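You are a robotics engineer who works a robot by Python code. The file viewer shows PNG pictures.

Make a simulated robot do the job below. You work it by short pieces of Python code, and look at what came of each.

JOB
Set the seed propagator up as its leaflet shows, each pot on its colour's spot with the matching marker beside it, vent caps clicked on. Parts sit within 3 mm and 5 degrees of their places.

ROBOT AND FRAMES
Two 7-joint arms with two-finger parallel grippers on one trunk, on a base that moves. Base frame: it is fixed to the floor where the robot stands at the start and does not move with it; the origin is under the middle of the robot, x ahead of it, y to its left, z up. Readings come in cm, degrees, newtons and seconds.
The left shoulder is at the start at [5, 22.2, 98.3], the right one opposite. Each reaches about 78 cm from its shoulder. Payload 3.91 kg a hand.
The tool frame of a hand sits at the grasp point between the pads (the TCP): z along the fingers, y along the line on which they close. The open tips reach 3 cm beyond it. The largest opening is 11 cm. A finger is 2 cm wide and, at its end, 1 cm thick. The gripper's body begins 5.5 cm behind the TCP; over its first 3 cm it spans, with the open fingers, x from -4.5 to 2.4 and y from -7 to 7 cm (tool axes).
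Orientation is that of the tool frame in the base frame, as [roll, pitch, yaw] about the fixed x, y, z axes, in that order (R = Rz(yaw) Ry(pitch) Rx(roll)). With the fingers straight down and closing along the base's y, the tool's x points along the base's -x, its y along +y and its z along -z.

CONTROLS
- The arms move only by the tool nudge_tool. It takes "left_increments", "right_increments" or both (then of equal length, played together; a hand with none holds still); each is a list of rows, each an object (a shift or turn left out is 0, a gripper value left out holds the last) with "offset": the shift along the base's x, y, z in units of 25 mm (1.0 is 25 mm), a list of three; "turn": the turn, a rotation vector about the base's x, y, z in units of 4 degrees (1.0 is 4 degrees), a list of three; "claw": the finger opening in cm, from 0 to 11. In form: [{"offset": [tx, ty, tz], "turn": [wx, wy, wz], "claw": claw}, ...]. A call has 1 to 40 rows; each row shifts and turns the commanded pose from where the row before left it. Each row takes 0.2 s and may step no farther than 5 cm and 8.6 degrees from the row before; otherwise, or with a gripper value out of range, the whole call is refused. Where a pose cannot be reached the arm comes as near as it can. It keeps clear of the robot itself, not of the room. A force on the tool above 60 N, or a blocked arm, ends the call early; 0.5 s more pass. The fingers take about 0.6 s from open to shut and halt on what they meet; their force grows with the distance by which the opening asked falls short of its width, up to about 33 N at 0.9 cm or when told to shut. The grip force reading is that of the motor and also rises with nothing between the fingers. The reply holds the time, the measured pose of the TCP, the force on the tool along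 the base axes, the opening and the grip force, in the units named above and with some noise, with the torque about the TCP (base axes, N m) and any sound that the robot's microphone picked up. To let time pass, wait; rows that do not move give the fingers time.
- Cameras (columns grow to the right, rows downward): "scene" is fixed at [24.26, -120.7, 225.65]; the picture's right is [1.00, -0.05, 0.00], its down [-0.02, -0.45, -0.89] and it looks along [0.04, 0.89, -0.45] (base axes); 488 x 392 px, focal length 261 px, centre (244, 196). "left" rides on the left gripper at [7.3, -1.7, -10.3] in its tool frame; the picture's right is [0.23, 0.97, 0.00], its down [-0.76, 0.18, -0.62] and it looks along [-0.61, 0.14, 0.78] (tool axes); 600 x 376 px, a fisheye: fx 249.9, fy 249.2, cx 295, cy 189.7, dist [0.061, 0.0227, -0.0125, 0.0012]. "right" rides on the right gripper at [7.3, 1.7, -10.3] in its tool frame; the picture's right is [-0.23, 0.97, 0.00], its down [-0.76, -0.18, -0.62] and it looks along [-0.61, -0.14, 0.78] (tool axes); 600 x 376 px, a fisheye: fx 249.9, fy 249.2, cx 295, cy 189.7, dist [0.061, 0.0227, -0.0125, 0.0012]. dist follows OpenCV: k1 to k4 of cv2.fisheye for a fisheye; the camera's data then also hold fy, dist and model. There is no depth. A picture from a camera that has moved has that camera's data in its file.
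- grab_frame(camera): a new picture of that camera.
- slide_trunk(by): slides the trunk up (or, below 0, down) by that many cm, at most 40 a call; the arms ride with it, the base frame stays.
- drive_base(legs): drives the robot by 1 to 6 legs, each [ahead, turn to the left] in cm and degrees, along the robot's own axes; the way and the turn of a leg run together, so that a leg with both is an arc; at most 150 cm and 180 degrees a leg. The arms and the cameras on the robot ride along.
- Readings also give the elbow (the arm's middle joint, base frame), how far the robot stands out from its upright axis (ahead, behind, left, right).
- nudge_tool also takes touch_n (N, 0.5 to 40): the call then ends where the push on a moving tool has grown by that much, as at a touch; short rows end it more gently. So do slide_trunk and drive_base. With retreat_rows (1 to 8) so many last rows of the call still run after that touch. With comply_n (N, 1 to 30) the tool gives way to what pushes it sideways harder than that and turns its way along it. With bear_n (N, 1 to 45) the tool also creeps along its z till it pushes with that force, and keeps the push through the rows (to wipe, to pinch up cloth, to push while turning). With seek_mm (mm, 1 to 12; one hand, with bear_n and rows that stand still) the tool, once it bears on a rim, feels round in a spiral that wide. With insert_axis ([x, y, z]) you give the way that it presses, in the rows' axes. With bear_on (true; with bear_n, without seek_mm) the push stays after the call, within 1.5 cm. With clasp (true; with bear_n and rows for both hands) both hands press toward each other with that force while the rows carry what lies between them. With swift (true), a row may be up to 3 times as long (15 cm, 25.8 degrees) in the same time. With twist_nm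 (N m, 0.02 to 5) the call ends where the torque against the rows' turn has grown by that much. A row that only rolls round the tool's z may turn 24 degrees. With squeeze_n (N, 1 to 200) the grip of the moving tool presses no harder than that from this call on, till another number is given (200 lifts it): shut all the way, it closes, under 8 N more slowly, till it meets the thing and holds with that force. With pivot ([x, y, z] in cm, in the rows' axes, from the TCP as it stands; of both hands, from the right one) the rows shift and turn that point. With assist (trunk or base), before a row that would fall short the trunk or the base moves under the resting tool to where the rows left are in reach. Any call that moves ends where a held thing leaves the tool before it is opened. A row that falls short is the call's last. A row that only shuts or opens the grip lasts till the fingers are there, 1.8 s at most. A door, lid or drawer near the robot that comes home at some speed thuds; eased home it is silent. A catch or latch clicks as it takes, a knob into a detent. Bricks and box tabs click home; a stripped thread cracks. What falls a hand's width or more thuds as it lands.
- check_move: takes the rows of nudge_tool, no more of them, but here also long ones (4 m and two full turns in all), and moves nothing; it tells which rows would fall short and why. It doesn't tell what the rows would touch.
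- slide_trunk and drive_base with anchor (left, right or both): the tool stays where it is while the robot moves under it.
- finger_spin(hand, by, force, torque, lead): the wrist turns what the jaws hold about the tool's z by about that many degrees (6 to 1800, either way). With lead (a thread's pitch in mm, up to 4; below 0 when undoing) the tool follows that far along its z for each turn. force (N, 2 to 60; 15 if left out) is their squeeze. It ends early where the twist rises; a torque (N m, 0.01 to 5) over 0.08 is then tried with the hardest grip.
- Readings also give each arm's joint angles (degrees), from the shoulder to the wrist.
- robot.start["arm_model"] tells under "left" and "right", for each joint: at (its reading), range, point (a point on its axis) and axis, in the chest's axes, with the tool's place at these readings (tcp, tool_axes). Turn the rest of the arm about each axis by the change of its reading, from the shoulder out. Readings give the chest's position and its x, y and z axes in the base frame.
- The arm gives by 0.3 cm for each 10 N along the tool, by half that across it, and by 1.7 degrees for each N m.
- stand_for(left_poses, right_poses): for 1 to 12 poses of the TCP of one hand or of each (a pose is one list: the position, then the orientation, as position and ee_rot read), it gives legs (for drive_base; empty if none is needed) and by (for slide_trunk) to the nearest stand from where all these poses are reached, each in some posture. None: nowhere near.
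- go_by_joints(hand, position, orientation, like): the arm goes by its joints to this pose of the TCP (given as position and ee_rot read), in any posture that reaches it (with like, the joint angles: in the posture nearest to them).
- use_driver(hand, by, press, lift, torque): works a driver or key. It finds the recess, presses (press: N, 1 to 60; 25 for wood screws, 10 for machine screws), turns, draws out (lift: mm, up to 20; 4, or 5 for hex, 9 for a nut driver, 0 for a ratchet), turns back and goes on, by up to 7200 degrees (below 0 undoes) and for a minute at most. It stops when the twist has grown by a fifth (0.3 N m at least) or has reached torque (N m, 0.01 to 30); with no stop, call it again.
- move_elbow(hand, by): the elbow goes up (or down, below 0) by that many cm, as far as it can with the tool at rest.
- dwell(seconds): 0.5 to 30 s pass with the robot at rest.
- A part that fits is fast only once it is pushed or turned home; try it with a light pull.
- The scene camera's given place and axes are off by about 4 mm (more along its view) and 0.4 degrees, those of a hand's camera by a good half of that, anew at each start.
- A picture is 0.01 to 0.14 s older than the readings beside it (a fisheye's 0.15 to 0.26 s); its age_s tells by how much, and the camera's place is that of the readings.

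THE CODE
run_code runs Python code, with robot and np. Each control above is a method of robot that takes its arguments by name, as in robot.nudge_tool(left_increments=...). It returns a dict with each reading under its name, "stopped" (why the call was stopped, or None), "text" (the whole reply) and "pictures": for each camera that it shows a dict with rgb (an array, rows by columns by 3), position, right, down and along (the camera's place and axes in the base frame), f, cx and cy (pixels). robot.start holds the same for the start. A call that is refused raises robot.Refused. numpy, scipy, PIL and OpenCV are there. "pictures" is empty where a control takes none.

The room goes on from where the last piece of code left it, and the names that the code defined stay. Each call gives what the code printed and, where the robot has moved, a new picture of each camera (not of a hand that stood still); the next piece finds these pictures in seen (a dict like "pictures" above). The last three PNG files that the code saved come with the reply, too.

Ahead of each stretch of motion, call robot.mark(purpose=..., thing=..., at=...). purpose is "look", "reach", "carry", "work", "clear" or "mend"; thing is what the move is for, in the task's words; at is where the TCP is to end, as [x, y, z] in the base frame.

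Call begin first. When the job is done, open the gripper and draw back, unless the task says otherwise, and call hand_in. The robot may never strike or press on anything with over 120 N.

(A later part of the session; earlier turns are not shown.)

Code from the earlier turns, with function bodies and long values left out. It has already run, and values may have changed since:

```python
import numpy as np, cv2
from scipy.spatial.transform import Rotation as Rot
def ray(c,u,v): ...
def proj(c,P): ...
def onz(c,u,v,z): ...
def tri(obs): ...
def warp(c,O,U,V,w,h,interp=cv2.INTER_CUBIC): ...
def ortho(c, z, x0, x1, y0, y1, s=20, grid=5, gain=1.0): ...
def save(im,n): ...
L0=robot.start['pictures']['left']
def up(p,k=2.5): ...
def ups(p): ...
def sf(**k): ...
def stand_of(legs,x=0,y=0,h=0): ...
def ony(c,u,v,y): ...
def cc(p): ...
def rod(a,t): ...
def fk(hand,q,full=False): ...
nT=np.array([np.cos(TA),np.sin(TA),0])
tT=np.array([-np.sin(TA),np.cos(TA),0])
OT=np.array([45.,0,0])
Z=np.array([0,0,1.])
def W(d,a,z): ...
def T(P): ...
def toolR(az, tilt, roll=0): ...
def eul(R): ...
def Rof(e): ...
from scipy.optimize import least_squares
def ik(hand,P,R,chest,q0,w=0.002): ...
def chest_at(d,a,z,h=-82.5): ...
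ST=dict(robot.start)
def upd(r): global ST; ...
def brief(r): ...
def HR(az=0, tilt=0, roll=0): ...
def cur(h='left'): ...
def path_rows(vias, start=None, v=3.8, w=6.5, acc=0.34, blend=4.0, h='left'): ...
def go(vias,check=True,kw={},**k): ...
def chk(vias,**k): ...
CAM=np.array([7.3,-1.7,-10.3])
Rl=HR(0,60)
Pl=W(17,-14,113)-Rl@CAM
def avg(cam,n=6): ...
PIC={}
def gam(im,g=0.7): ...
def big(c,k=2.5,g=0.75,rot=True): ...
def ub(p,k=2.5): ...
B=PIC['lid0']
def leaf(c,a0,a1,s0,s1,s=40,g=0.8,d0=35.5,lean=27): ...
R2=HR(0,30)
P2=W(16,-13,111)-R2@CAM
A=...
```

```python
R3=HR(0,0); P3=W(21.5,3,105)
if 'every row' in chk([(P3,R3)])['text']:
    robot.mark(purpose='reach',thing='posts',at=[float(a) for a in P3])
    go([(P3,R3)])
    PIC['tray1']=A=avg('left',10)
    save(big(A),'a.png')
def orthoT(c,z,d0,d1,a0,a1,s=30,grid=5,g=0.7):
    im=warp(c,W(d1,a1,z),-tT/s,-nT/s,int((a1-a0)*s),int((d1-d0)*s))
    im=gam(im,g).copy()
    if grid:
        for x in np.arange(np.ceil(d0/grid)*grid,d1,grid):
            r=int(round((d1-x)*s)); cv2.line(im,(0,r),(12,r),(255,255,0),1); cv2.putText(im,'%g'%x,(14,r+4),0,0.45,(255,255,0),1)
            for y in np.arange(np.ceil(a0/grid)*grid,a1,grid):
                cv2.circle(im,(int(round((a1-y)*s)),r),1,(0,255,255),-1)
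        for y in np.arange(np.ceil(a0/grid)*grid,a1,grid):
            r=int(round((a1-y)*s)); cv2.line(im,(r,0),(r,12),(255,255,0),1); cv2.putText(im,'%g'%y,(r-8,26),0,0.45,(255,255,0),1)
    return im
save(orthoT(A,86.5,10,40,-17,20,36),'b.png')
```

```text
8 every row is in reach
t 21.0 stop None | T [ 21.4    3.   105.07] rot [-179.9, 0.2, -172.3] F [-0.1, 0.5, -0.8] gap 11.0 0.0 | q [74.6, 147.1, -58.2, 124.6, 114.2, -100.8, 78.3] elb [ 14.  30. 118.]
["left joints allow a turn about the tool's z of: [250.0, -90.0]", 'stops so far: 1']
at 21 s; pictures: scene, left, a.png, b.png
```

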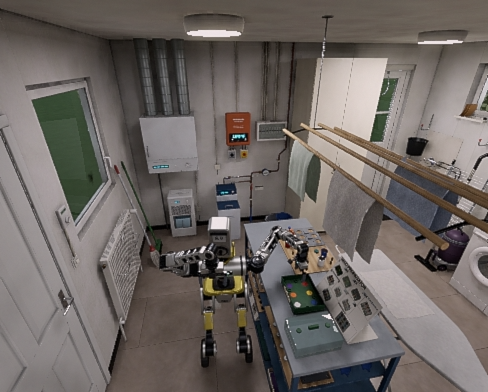

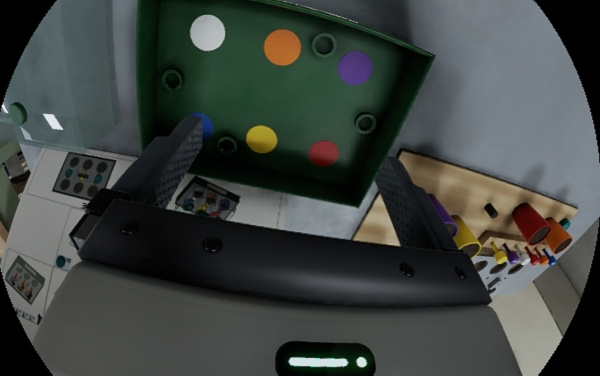

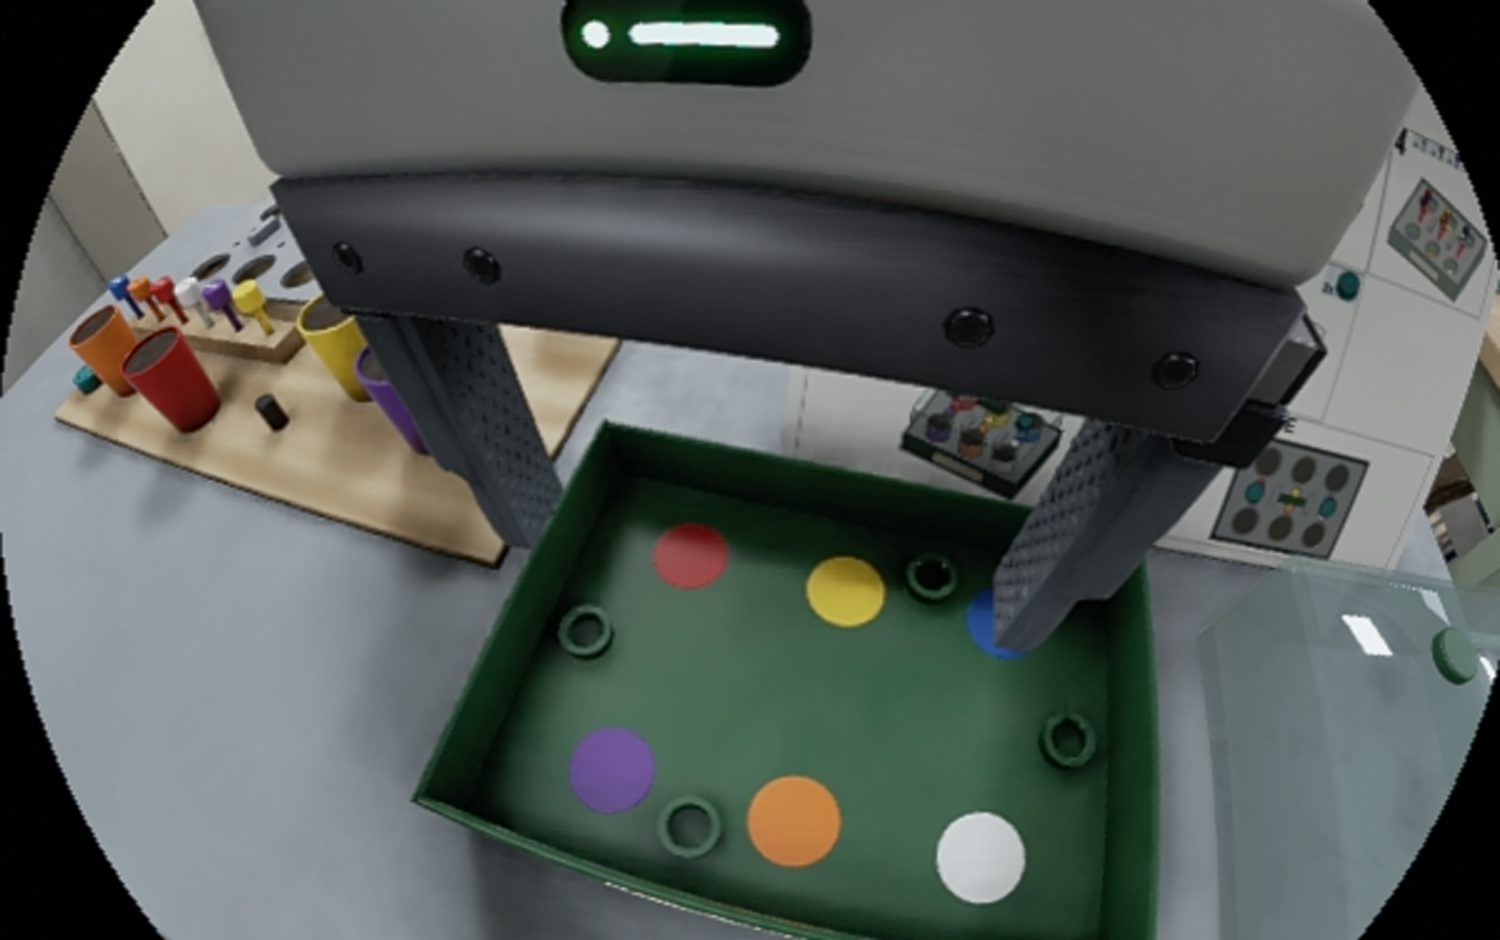

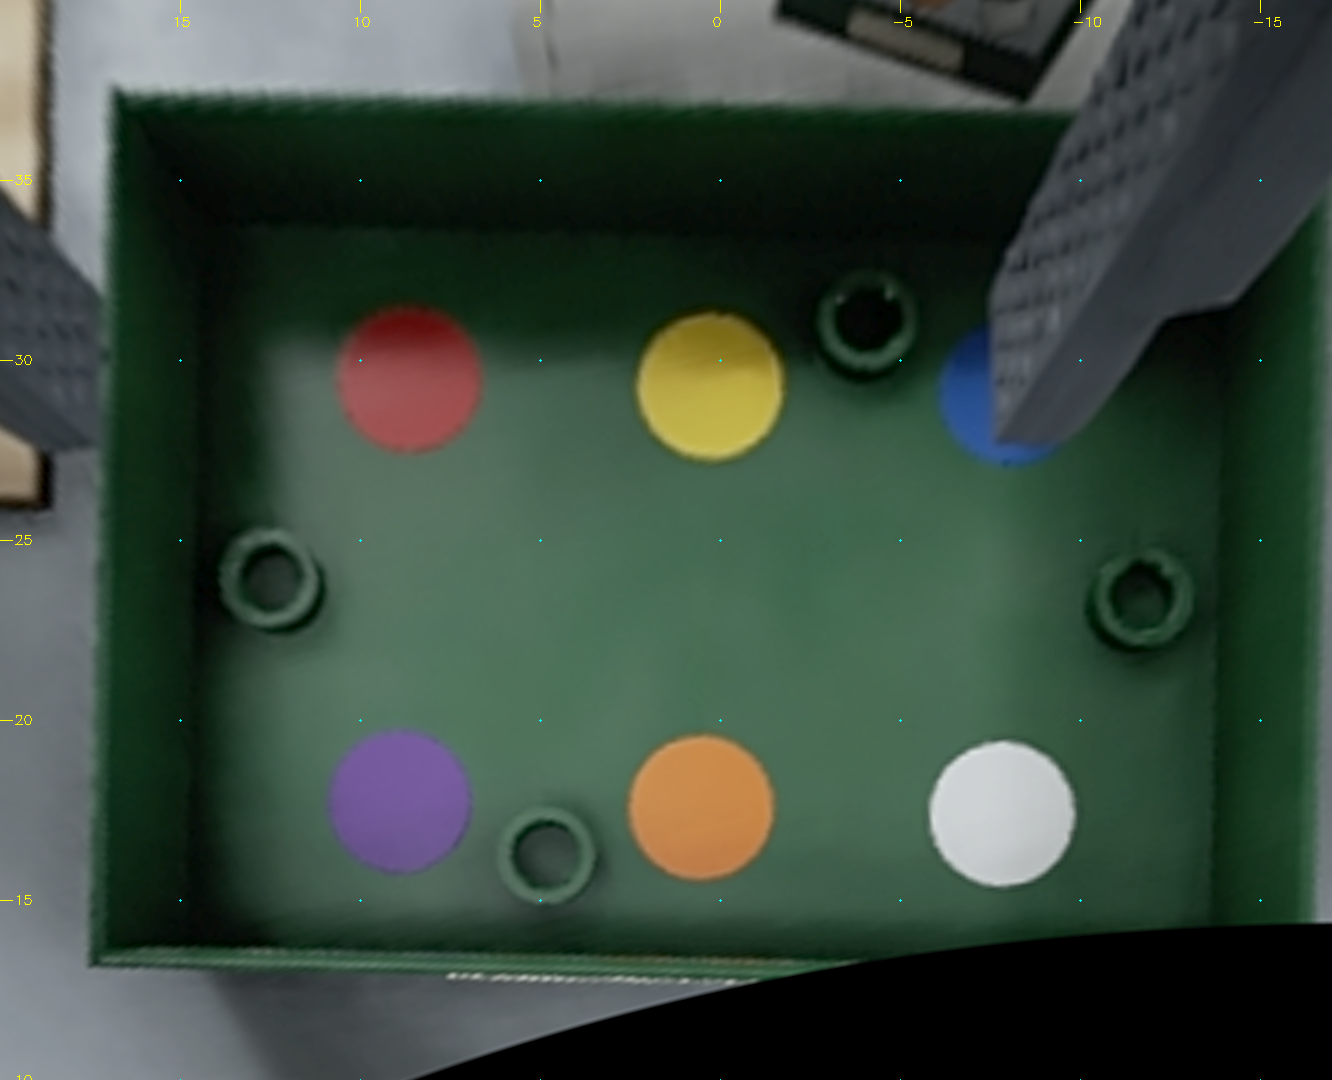

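```python
A1,A2,A3=PIC['leaf1'],PIC['leaf2'],PIC['tray1']
def t3(nm,*obs):
    P,e=tri([(c,*ub(p)) for c,p in obs]); print(nm,np.round(T(P),2),np.round(e,2)); return P
t3('red spot',(A2,(311,753)),(A3,(691,555)))
t3('yellow spot',(A2,(446,820)),(A3,(846,591)))
t3('socket L top',(A2,(173,790)),(A3,(586,629)))
t3('socket B top',(A2,(542,817)),(A3,(932,575)))
t3('tray BL top',(A2,(273,605)),(A3,(607,421)))
t3('post1 top',(A2,(53,537)),(A3,(266,402)))
t3('post1 bot',(A2,(59,565)),(A3,(278,424)))
t3('yellow marker top',(A2,(80,441)),(A3,(247,288)))
t3('blue marker top',(A2,(5,411)),(A3,(119,279)))
t3('board corner',(A2,(125,702)),(A3,(498,562)))
t3('white top',(A1,(215,701)),(A2,(329,442)))
t3('blue top',(A1,(215,655)),(A2,(316,405)))
t3('post far a top',(A1,(291,734)),(A2,(402,459)))
t3('post far b top',(A1,(289,716)),(A2,(395,441)))
t3('post mid top',(A1,(61,698)),(A2,(189,488)))
t3('cap top',(A1,(140,691)),(A2,(255,458)))
for nm,c,p,z in [('white top',A2,(329,442),94.3),('blue top',A2,(316,405),94.3),('purple top',A2,(147,511),94.3),('yellow top',A2,(130,471),94.3),('far a bot',A2,(404,483),86.8),('far a top',A2,(402,459),89.3),('far b top',A2,(395,441),89.3),('mid top',A2,(189,488),89.3),('cap top',A2,(255,458),88.3),('tab1',A2,(175,420),88.8),('tab2',A2,(143,411),88.8),('red top',A3,(155,351),94.3),('orange top',A3,(95,325),94.3),('cap2',A3,(85,377),88)]:
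    print(nm,np.round(T(onz(c,*ub(p),z)),1))
save(orthoT(A2,86.8,20,70,10,85,18),'a.png');save(orthoT(A3,86.8,20,70,10,85,18),'b.png')
```

```text
red spot [28.96  8.36 87.35] [0.03 0.03]
yellow spot [28.74  0.27 87.36] [0.03 0.03]
socket L top [23.36 11.8  88.2 ] [0.03 0.03]
socket B top [30.05 -3.78 88.2 ] [0.05 0.05]
tray BL top [33.18 13.89 91.6 ] [0.08 0.08]
post1 top [31.72 41.42 89.01] [0.04 0.04]
post1 bot [31.64 42.01 86.51] [0.02 0.02]
yellow marker top [38.36 47.33 93.55] [0.1 0.1]
blue marker top [40.02 74.52 92.19] [0.12 0.12]
board corner [24.74 16.61 90.06] [0.02 0.02]
white top [39.55 14.56 98.32] [0.04 0.04]
blue top [43.22 19.69 98.75] [0.06 0.06]
post far a top [46.53 15.58 94.58] [0.04 0.04]
post far b top [45.86 15.33 96.09] [0.04 0.04]
post mid top [34.51 22.11 96.04] [0.11 0.11]
cap top [39.55 22.02 96.01] [0.02 0.02]
white top [47.1 23.3 94.3]
blue top [53.2 31.6 94.3]
purple top [33.2 25.5 94.3]
yellow top [36.1 33.2 94.3]
far a bot [56.7 25.1 86.8]
far a top [56.4 24.8 89.3]
far b top [59.7 28.5 89.3]
mid top [42.9 37.8 89.3]
cap top [51.8 40.3 88.3]
tab1 [54.  58.6 88.8]
tab2 [54.1 66.5 88.8]
red top [30.2 49.4 94.3]
orange top [31.8 62.9 94.3]
cap2 [30.4 72.4 88. ]
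at 21 s; pictures: a.png, b.png
```

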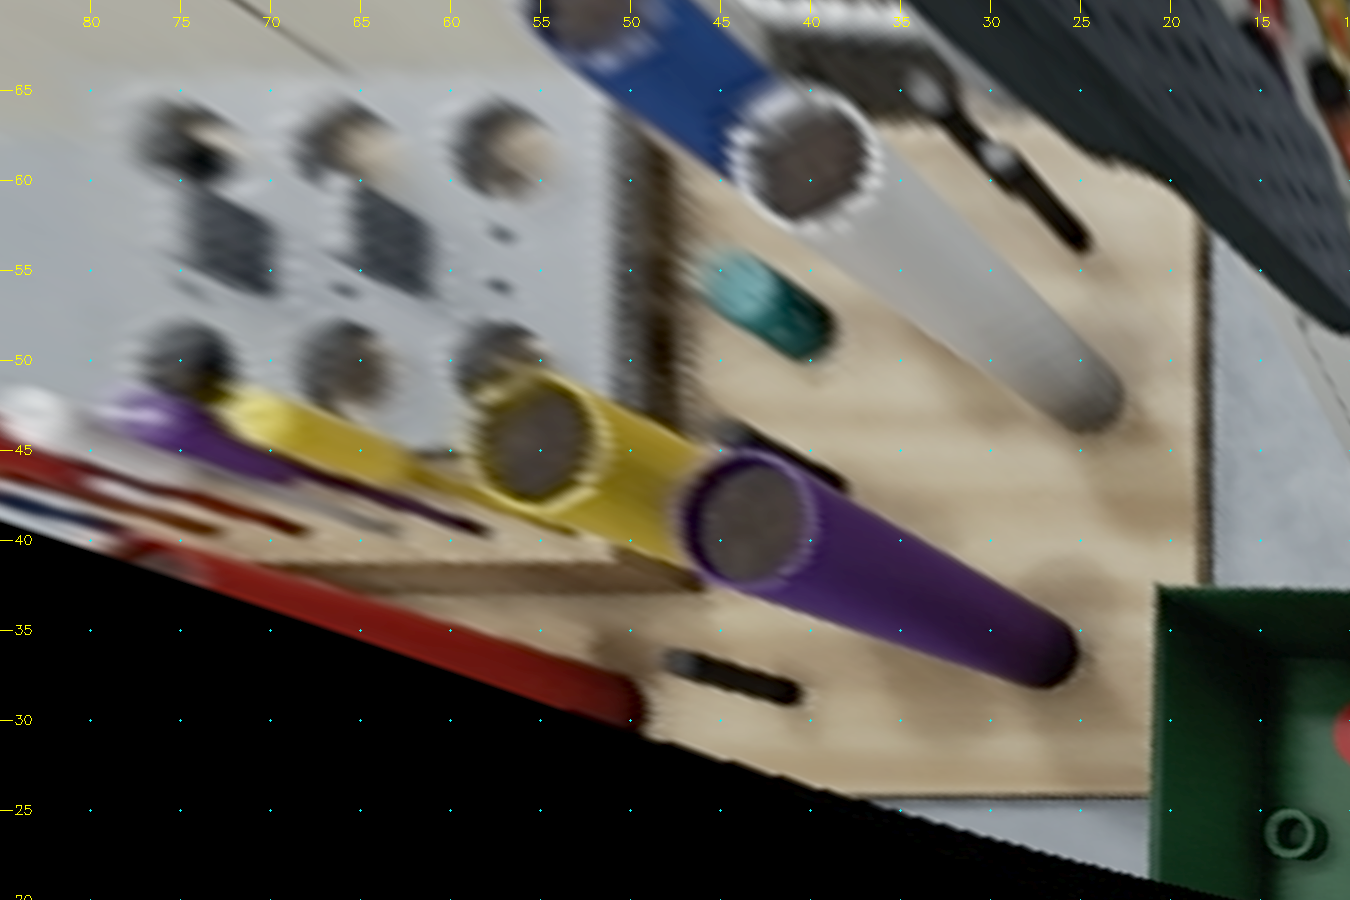

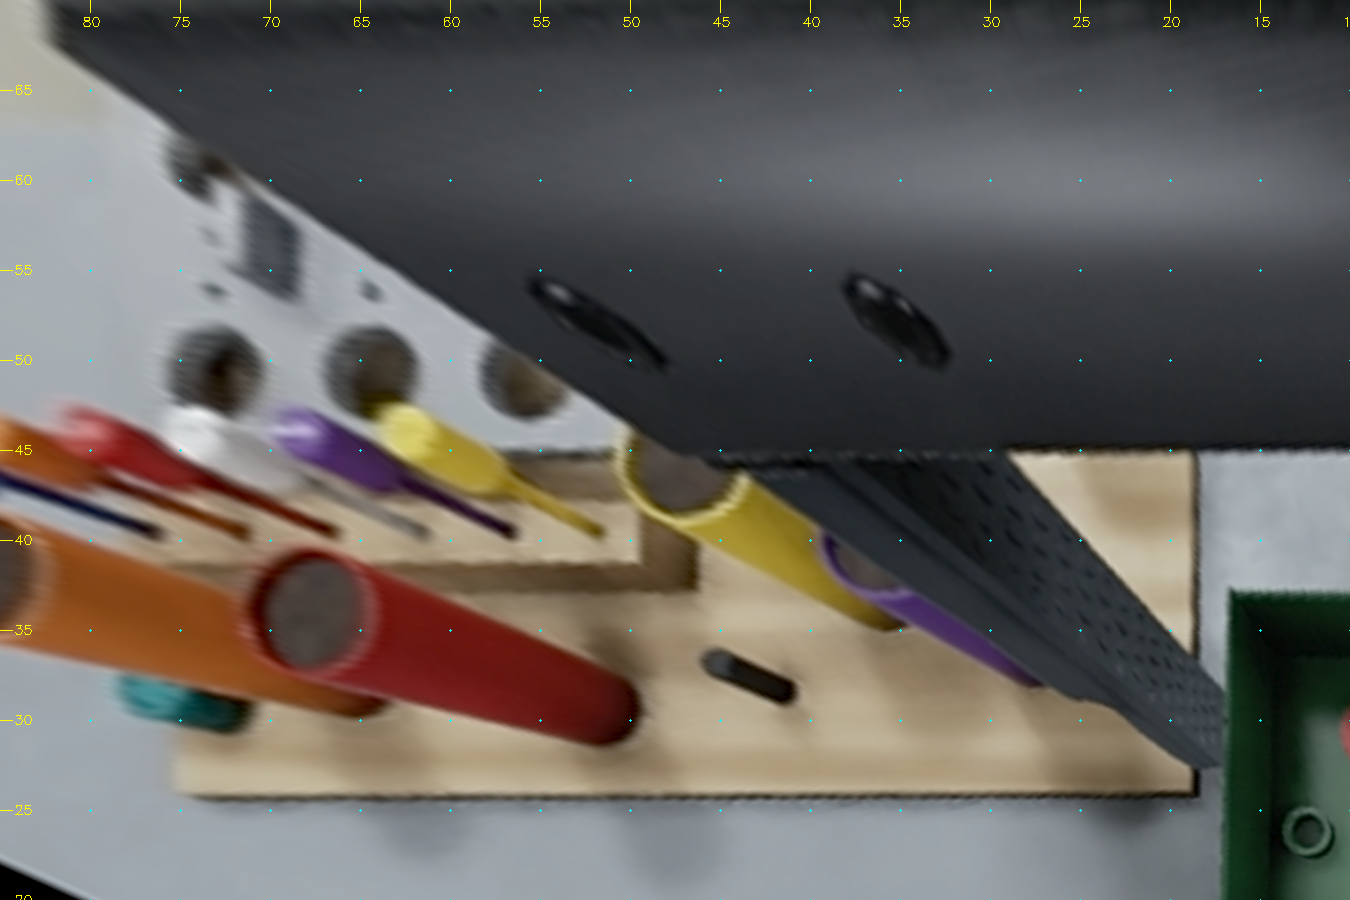

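```python
robot.mark(purpose='reach',thing='posts',at=[float(a) for a in W(22,30,105)])
r=upd(robot.drive_base(legs=[[0,5.3],[-24.5,0]])); print(r['text'])
def shoulder():
    cp=np.array(ST['chest position']);cR=np.array(ST['chest axes']); 
    h=np.radians(ST['robot x, y, heading'][2]); return cp+rod(Z,h)@np.array([5,22.22,0])
print(T(list(r['robot x, y, heading'][:2])+[0]),T(shoulder()),T(r['left_position']))
PIC['b0']=A=avg('left',10); save(big(A),'a.png'); save(orthoT(A,86.8,20,70,10,85,18),'b.png')
```

```text
time: 23.6
left_position: [62.72, 34.86, 105.03]
left_ee_rot: [-179.8, 0.2, -166.8]
left_contact_force: [-0.8, -0.8, -0.1]
left_ft_torque: [0.01, 0.0, 0.02]
left_finger_gap: 11.0
left_finger_force: 0.1
left_joint angles: [74.5, 147.1, -58.1, 124.6, 114.1, -100.8, 78.3]
left_elbow: [49.18, 59.85, 117.68]
right_position: [12.51, 2.06, 127.37]
right_ee_rot: [180.0, -0.1, 98.3]
right_contact_force: [0.4, -0.5, 0.2]
right_ft_torque: [0.0, 0.0, 0.01]
right_finger_gap: 11.01
right_finger_force: 0.1
right_joint angles: [139.9, 15.5, -87.7, 73.6, -44.7, 115.3, -110.1]
right_elbow: [-12.05, 8.82, 132.88]
trunk travel left (down, up): [-34.5, 13.8]
robot x, y, heading: [12.74, 36.27, -81.7]
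stands out: [38.3, 29.3, 54.2, 34.5]
chest position: [12.35, 36.22, 110.21]
chest axes: [[0.1449, -0.9894, 0.0002], [0.9894, 0.1449, 0.0], [0.0, 0.0001, 1.0]]
stops so far: 1
[-27.24982624  40.17048008   0.        ] [ -5.35537106  35.48254008 110.21      ] [ 22.118546    32.24884374 105.03      ]
at 24 s; pictures: scene, right, left, a.png, b.png
```

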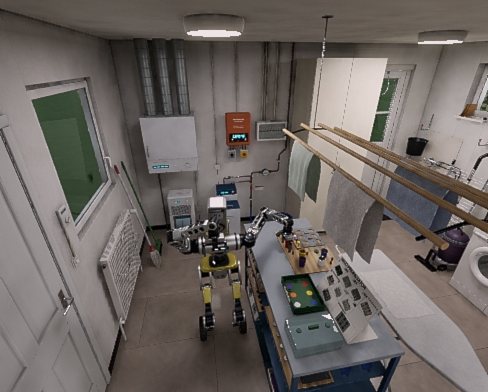

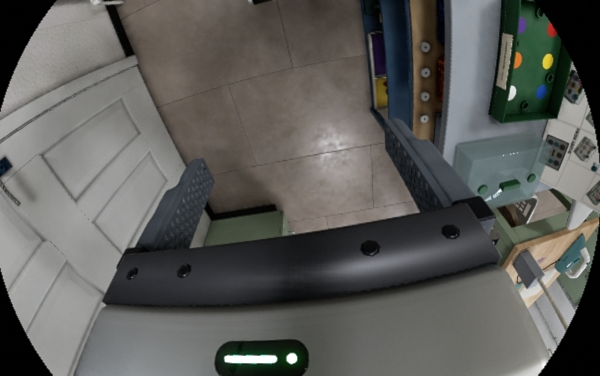

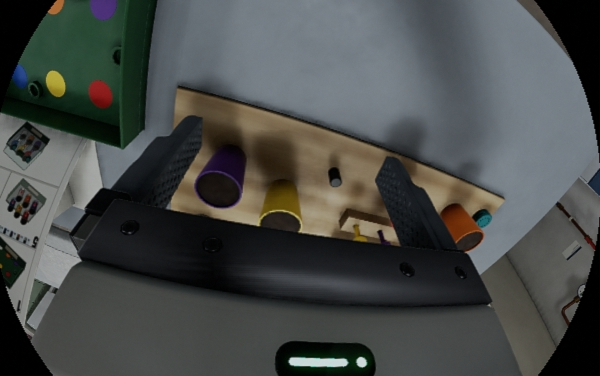

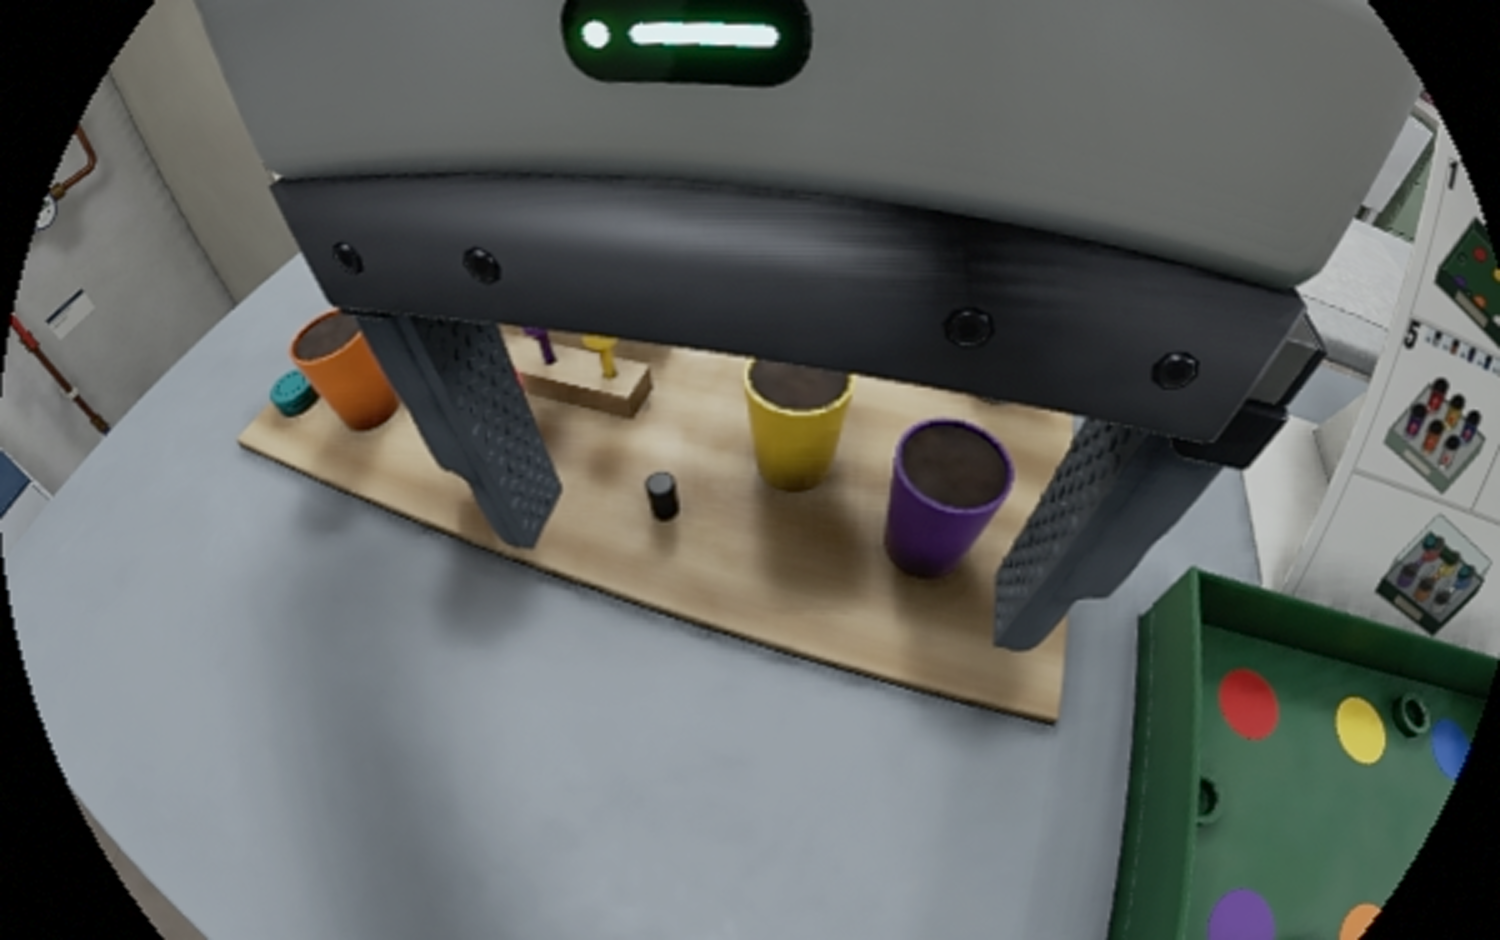

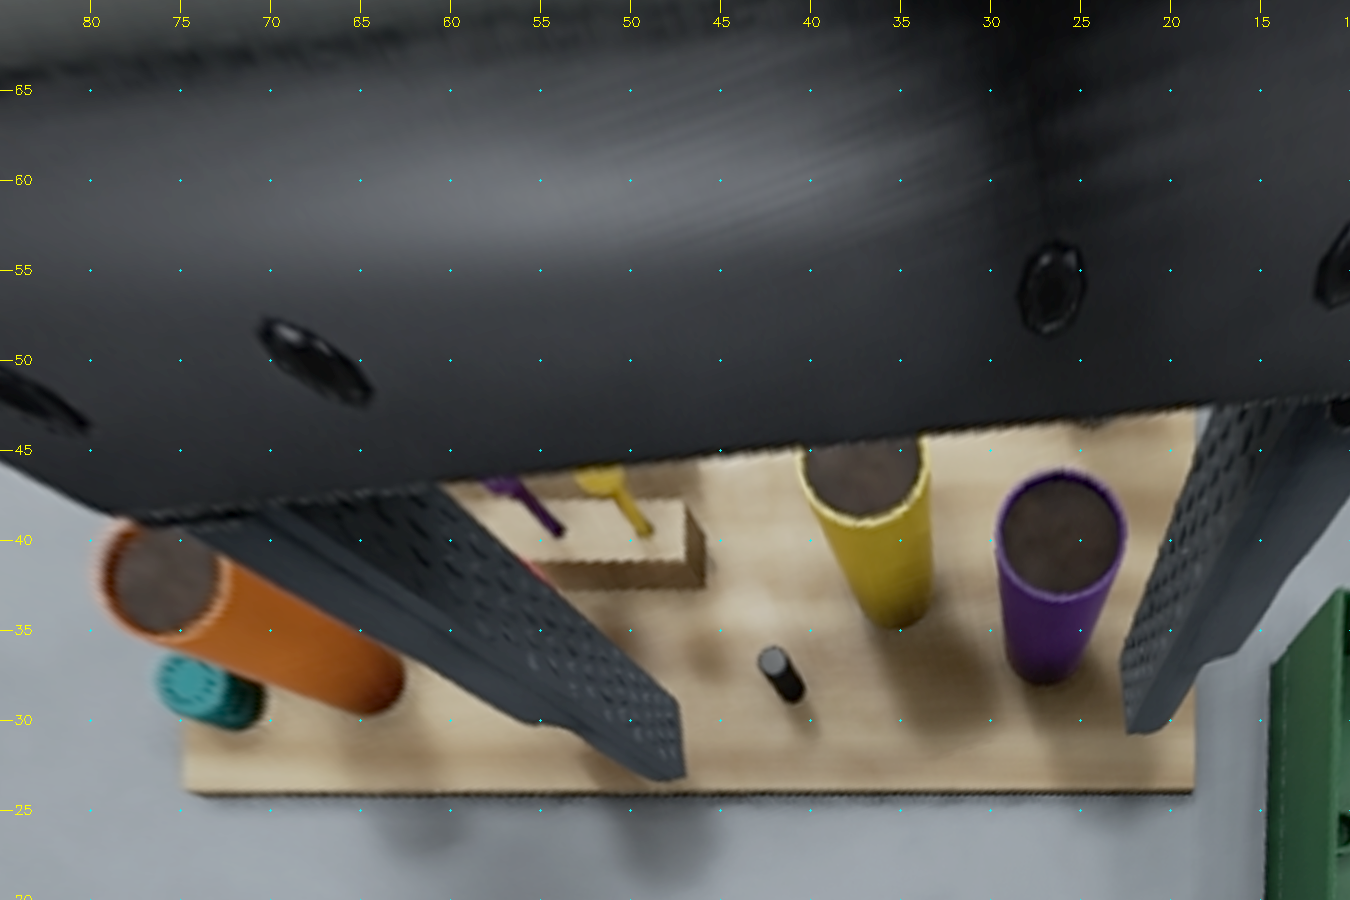

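```python
from scipy.ndimage import map_coordinates, gaussian_filter1d
RT=np.stack([nT,tT,Z],1)
def Wv(p): return np.asarray(p,float)@RT.T+OT
CAL=np.zeros(6)
def cal(c,d=None,e=None):
    d=CAL if d is None else d
    M=np.stack([c['right'],c['down'],c['along']],1); U,_,Vt=np.linalg.svd(M); M=U@Vt
    p=c['position']+M@d[:3]; M=M@Rot.from_rotvec(np.radians(d[3:])).as_matrix()
    if e is not None: p=p+e[:3]; M=Rot.from_rotvec(np.radians(e[3:])).as_matrix()@M
    o=dict(c); o['position']=p; o['right'],o['down'],o['along']=M.T; return o
def circ(cx,cy,z,r,ph):
    return Wv(np.stack([cx+r*np.cos(ph),cy+r*np.sin(ph),np.full_like(ph,z)],1))
def gmask():
    m=np.ones((376,600),np.uint8)
    pts=np.array([ub(p) for p in [(190,0),(270,185),(325,315),(355,325),(430,475),(495,555),(540,556),(570,490),(508,335),(1062,425),(988,570),(986,655),(1040,658),(1120,605),(1195,475),(1255,475),(1335,355),(1320,285),(1430,90),(1430,0)]],np.int32)
    cv2.fillPoly(m,[pts],0)
    yy,xx=np.mgrid[:376,:600]; m[np.hypot(xx-298,yy-189)>296]=0
    m[:2]=0;m[-2:]=0
    return m
GM=gmask()
def edges(c,P,P2,rng=2.5,thr=4.0,mask=GM,sign=0):
    # P: contour points, P2: points a little along the contour. returns edge px, normals, ok
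    a=proj(c,P);b=proj(c,P2);t=b-a;t/=np.linalg.norm(t,axis=1,keepdims=True)+1e-12;n=np.stack([t[:,1],-t[:,0]],1)
    s=np.arange(-rng-1.5,rng+1.51,0.25)
    im=c.get('_f')
    if im is None: im=c['_f']=c['rgb'].astype(np.float32)
    prof=0
    for o in(-.7,0,.7):
        q=a[:,None]+s[None,:,None]*n[:,None]+o*t[:,None]
        prof=prof+np.stack([map_coordinates(im[...,k],[q[...,1],q[...,0]],order=1,mode='nearest') for k in range(3)],-1)/3
    g=gaussian_filter1d(prof,2.0,axis=1,order=1)*4
    if sign: m=np.maximum(sign*g.mean(-1),0)*1.7
    else: m=np.linalg.norm(g,axis=-1)
    m2=m.copy(); m2[:,np.abs(s)>rng]=0
    i=np.argmax(m2,1); k=np.arange(len(a))
    y0,y1,y2=m[k,i-1],m[k,i],m[k,np.minimum(i+1,len(s)-1)]
    off=s[i]+0.25*np.clip(.5*(y0-y2)/(y0-2*y1+y2-1e-9),-1,1)
    e=a+off[:,None]*n
    ok=(y1>thr)&(y1>=y0)&(y1>=y2)
    ui=np.round(e).astype(int); ins=(ui[:,0]>=1)&(ui[:,0]<599)&(ui[:,1]>=1)&(ui[:,1]<375)
    ok&=ins
    if mask is not None: ok[ins]&=mask[ui[ins,1],ui[ins,0]]>0
    return e,n,ok
PH=np.linspace(0,2*np.pi,48,endpoint=False)
def fitcirc(c,p,free=(0,1,3),ph=PH,rngs=(5,2.5,1.5),mask=GM,sign=0,thr=4.0):
    p=np.array(p,float);free=list(free)
    for rg in rngs:
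        e,n,ok=edges(c,circ(*p,ph),circ(*p,ph+.01),rg,mask=mask,sign=sign,thr=thr)
        if ok.sum()<8: return None
        def f(x):
            q=p.copy();q[free]=x; return ((proj(c,circ(*q,ph[ok]))-e[ok])*n[ok]).sum(1)
        s=least_squares(f,p[free],loss='cauchy',f_scale=0.3); p[free]=s.x
    return dict(p=p,ph=ph[ok],e=e[ok],n=n[ok],rms=float(np.sqrt(np.median(s.fun**2))),N=int(ok.sum()))
PIC['L0']=L0
SP={'red':(29,8.4),'yellow':(28.8,.3),'blue':(28.6,-7.8),'purple':(17.6,8.7),'orange':(17.5,.6),'white':(17.3,-7.6)}
OBS=[]
for v in ('tray1','leaf2','b0','lid0'):
    for k,p in SP.items():
        f=fitcirc(cal(PIC[v]),[*p,87.1,1.97])
        if f and f['N']>=16: print(v,k,np.round(f['p'],2),f['N'],round(f['rms'],2)); OBS.append((v,'spot_'+k,f))
save(orthoT(PIC['lid0'],95.5,0,40,-45,0,30),'a.png')
```

```text
tray1 red [29.17  8.49 87.1   1.94] 48 0.08
tray1 yellow [28.97  0.3  87.1   1.95] 48 0.07
tray1 blue [28.79 -7.87 87.1   1.92] 19 0.07
tray1 purple [17.69  8.76 87.1   1.89] 48 0.09
tray1 orange [17.5   0.55 87.1   1.94] 48 0.04
tray1 white [17.33 -7.63 87.1   1.95] 48 0.05
leaf2 red [29.06  8.67 87.1   1.93] 48 0.07
leaf2 yellow [28.87  0.47 87.1   1.94] 48 0.05
leaf2 blue [28.71 -7.72 87.1   1.91] 48 0.07
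b0 red [29.27  7.69 87.1   1.95] 48 0.07
b0 yellow [29.08 -0.52 87.1   1.95] 48 0.06
b0 purple [17.77  7.95 87.1   1.91] 26 0.05
lid0 blue [29.08 -7.49 87.1   1.87] 25 0.1
at 24 s; pictures: a.png
```

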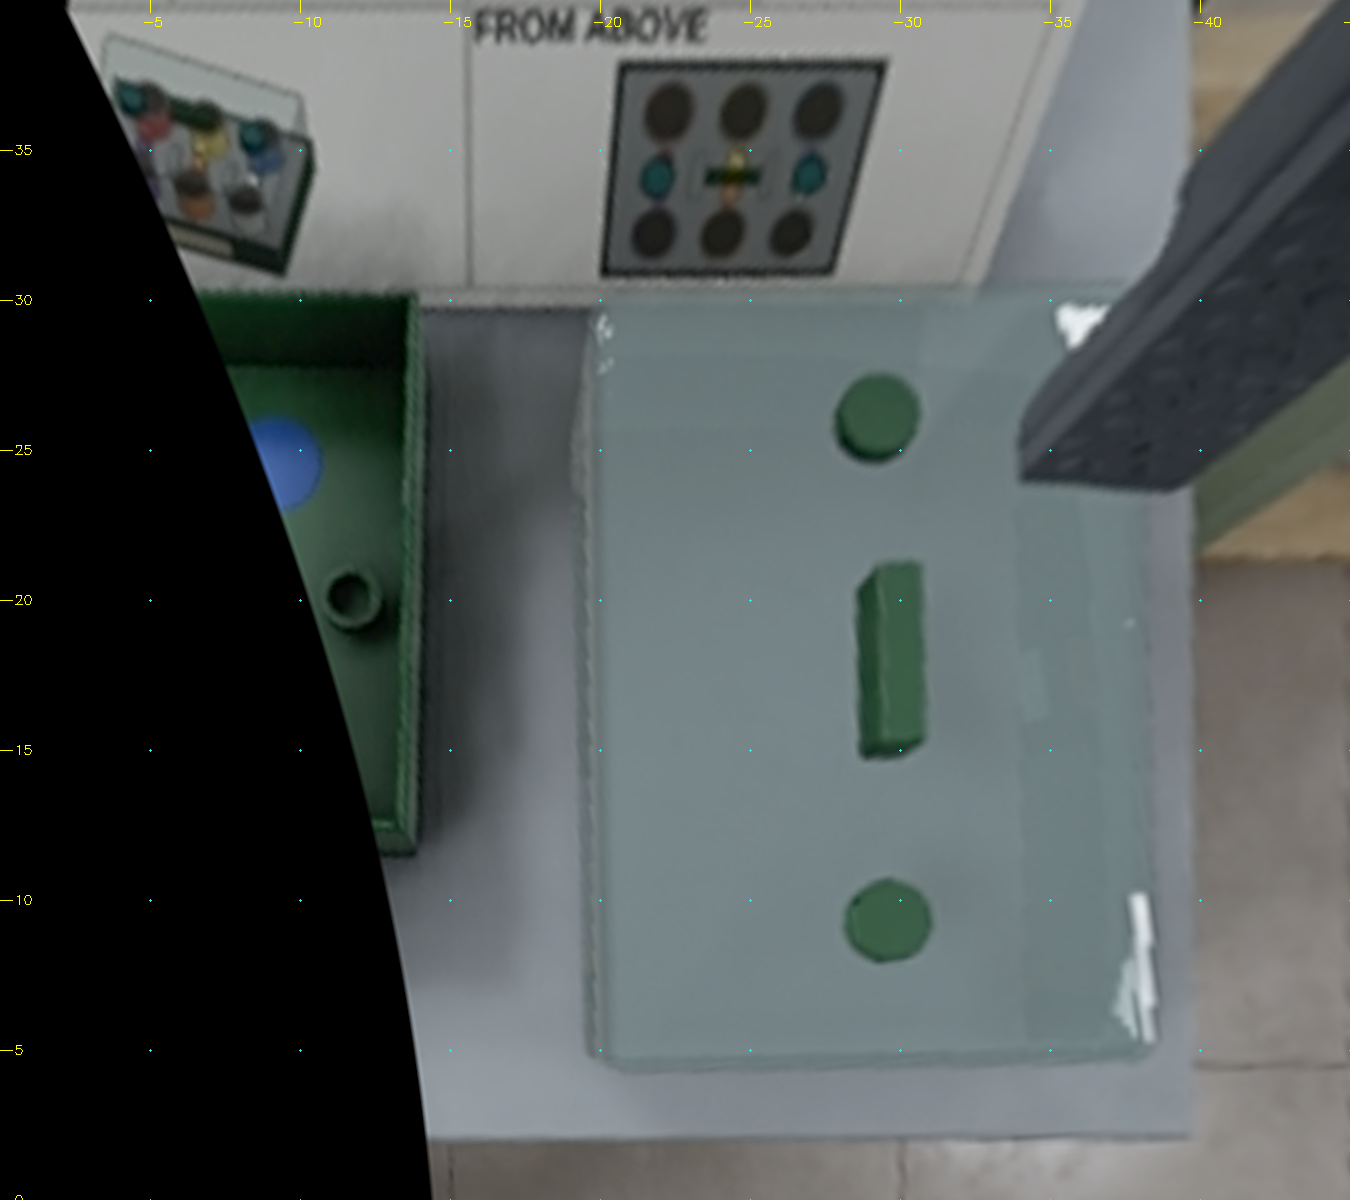

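```python
def tipP(d,a,z,R,L=3.0): return W(d,a,z)-R[:,2]*L
def run(vias,purpose,thing,**k):
    kk={a:b for a,b in k.items() if a!='kw'}
    rows=path_rows(vias,**kk); c=robot.check_move(left_increments=rows)
    if 'every row is in reach' not in c['text']: print('NOT RUN:',c['text']); return None
    robot.mark(purpose=purpose,thing=thing,at=[round(float(a),1) for a in vias[-1][0]])
    return go(vias,**k)
def snap(n,N=8):
    c=avg('left',N); c['tcp']=cur(); c['gap']=ST['left_finger_gap']; PIC[n]=c; return c
R=HR(0,0)
if run([(tipP(31.7,41.1,97,R),R,3.4)],'reach','post'):
    A=snap('p1h'); save(big(A),'a.png'); save(orthoT(A,87.3,20,60,15,75,22),'b.png')
```

```text
t 25.7 stop None | T [31.66 41.34 99.9 ] rot [-179.9, 0.2, -172.2] F [0.6, -0.6, 0.6] gap 3.41 0.1 | q [96.8, 146.9, -72.2, 106.2, 90.3, -112.1, 47.8] elb [ 12.  59. 108.]
["left joints allow a turn about the tool's z of: [220.0, -120.0]", 'stops so far: 1']
at 26 s; pictures: scene, left, a.png, b.png
```

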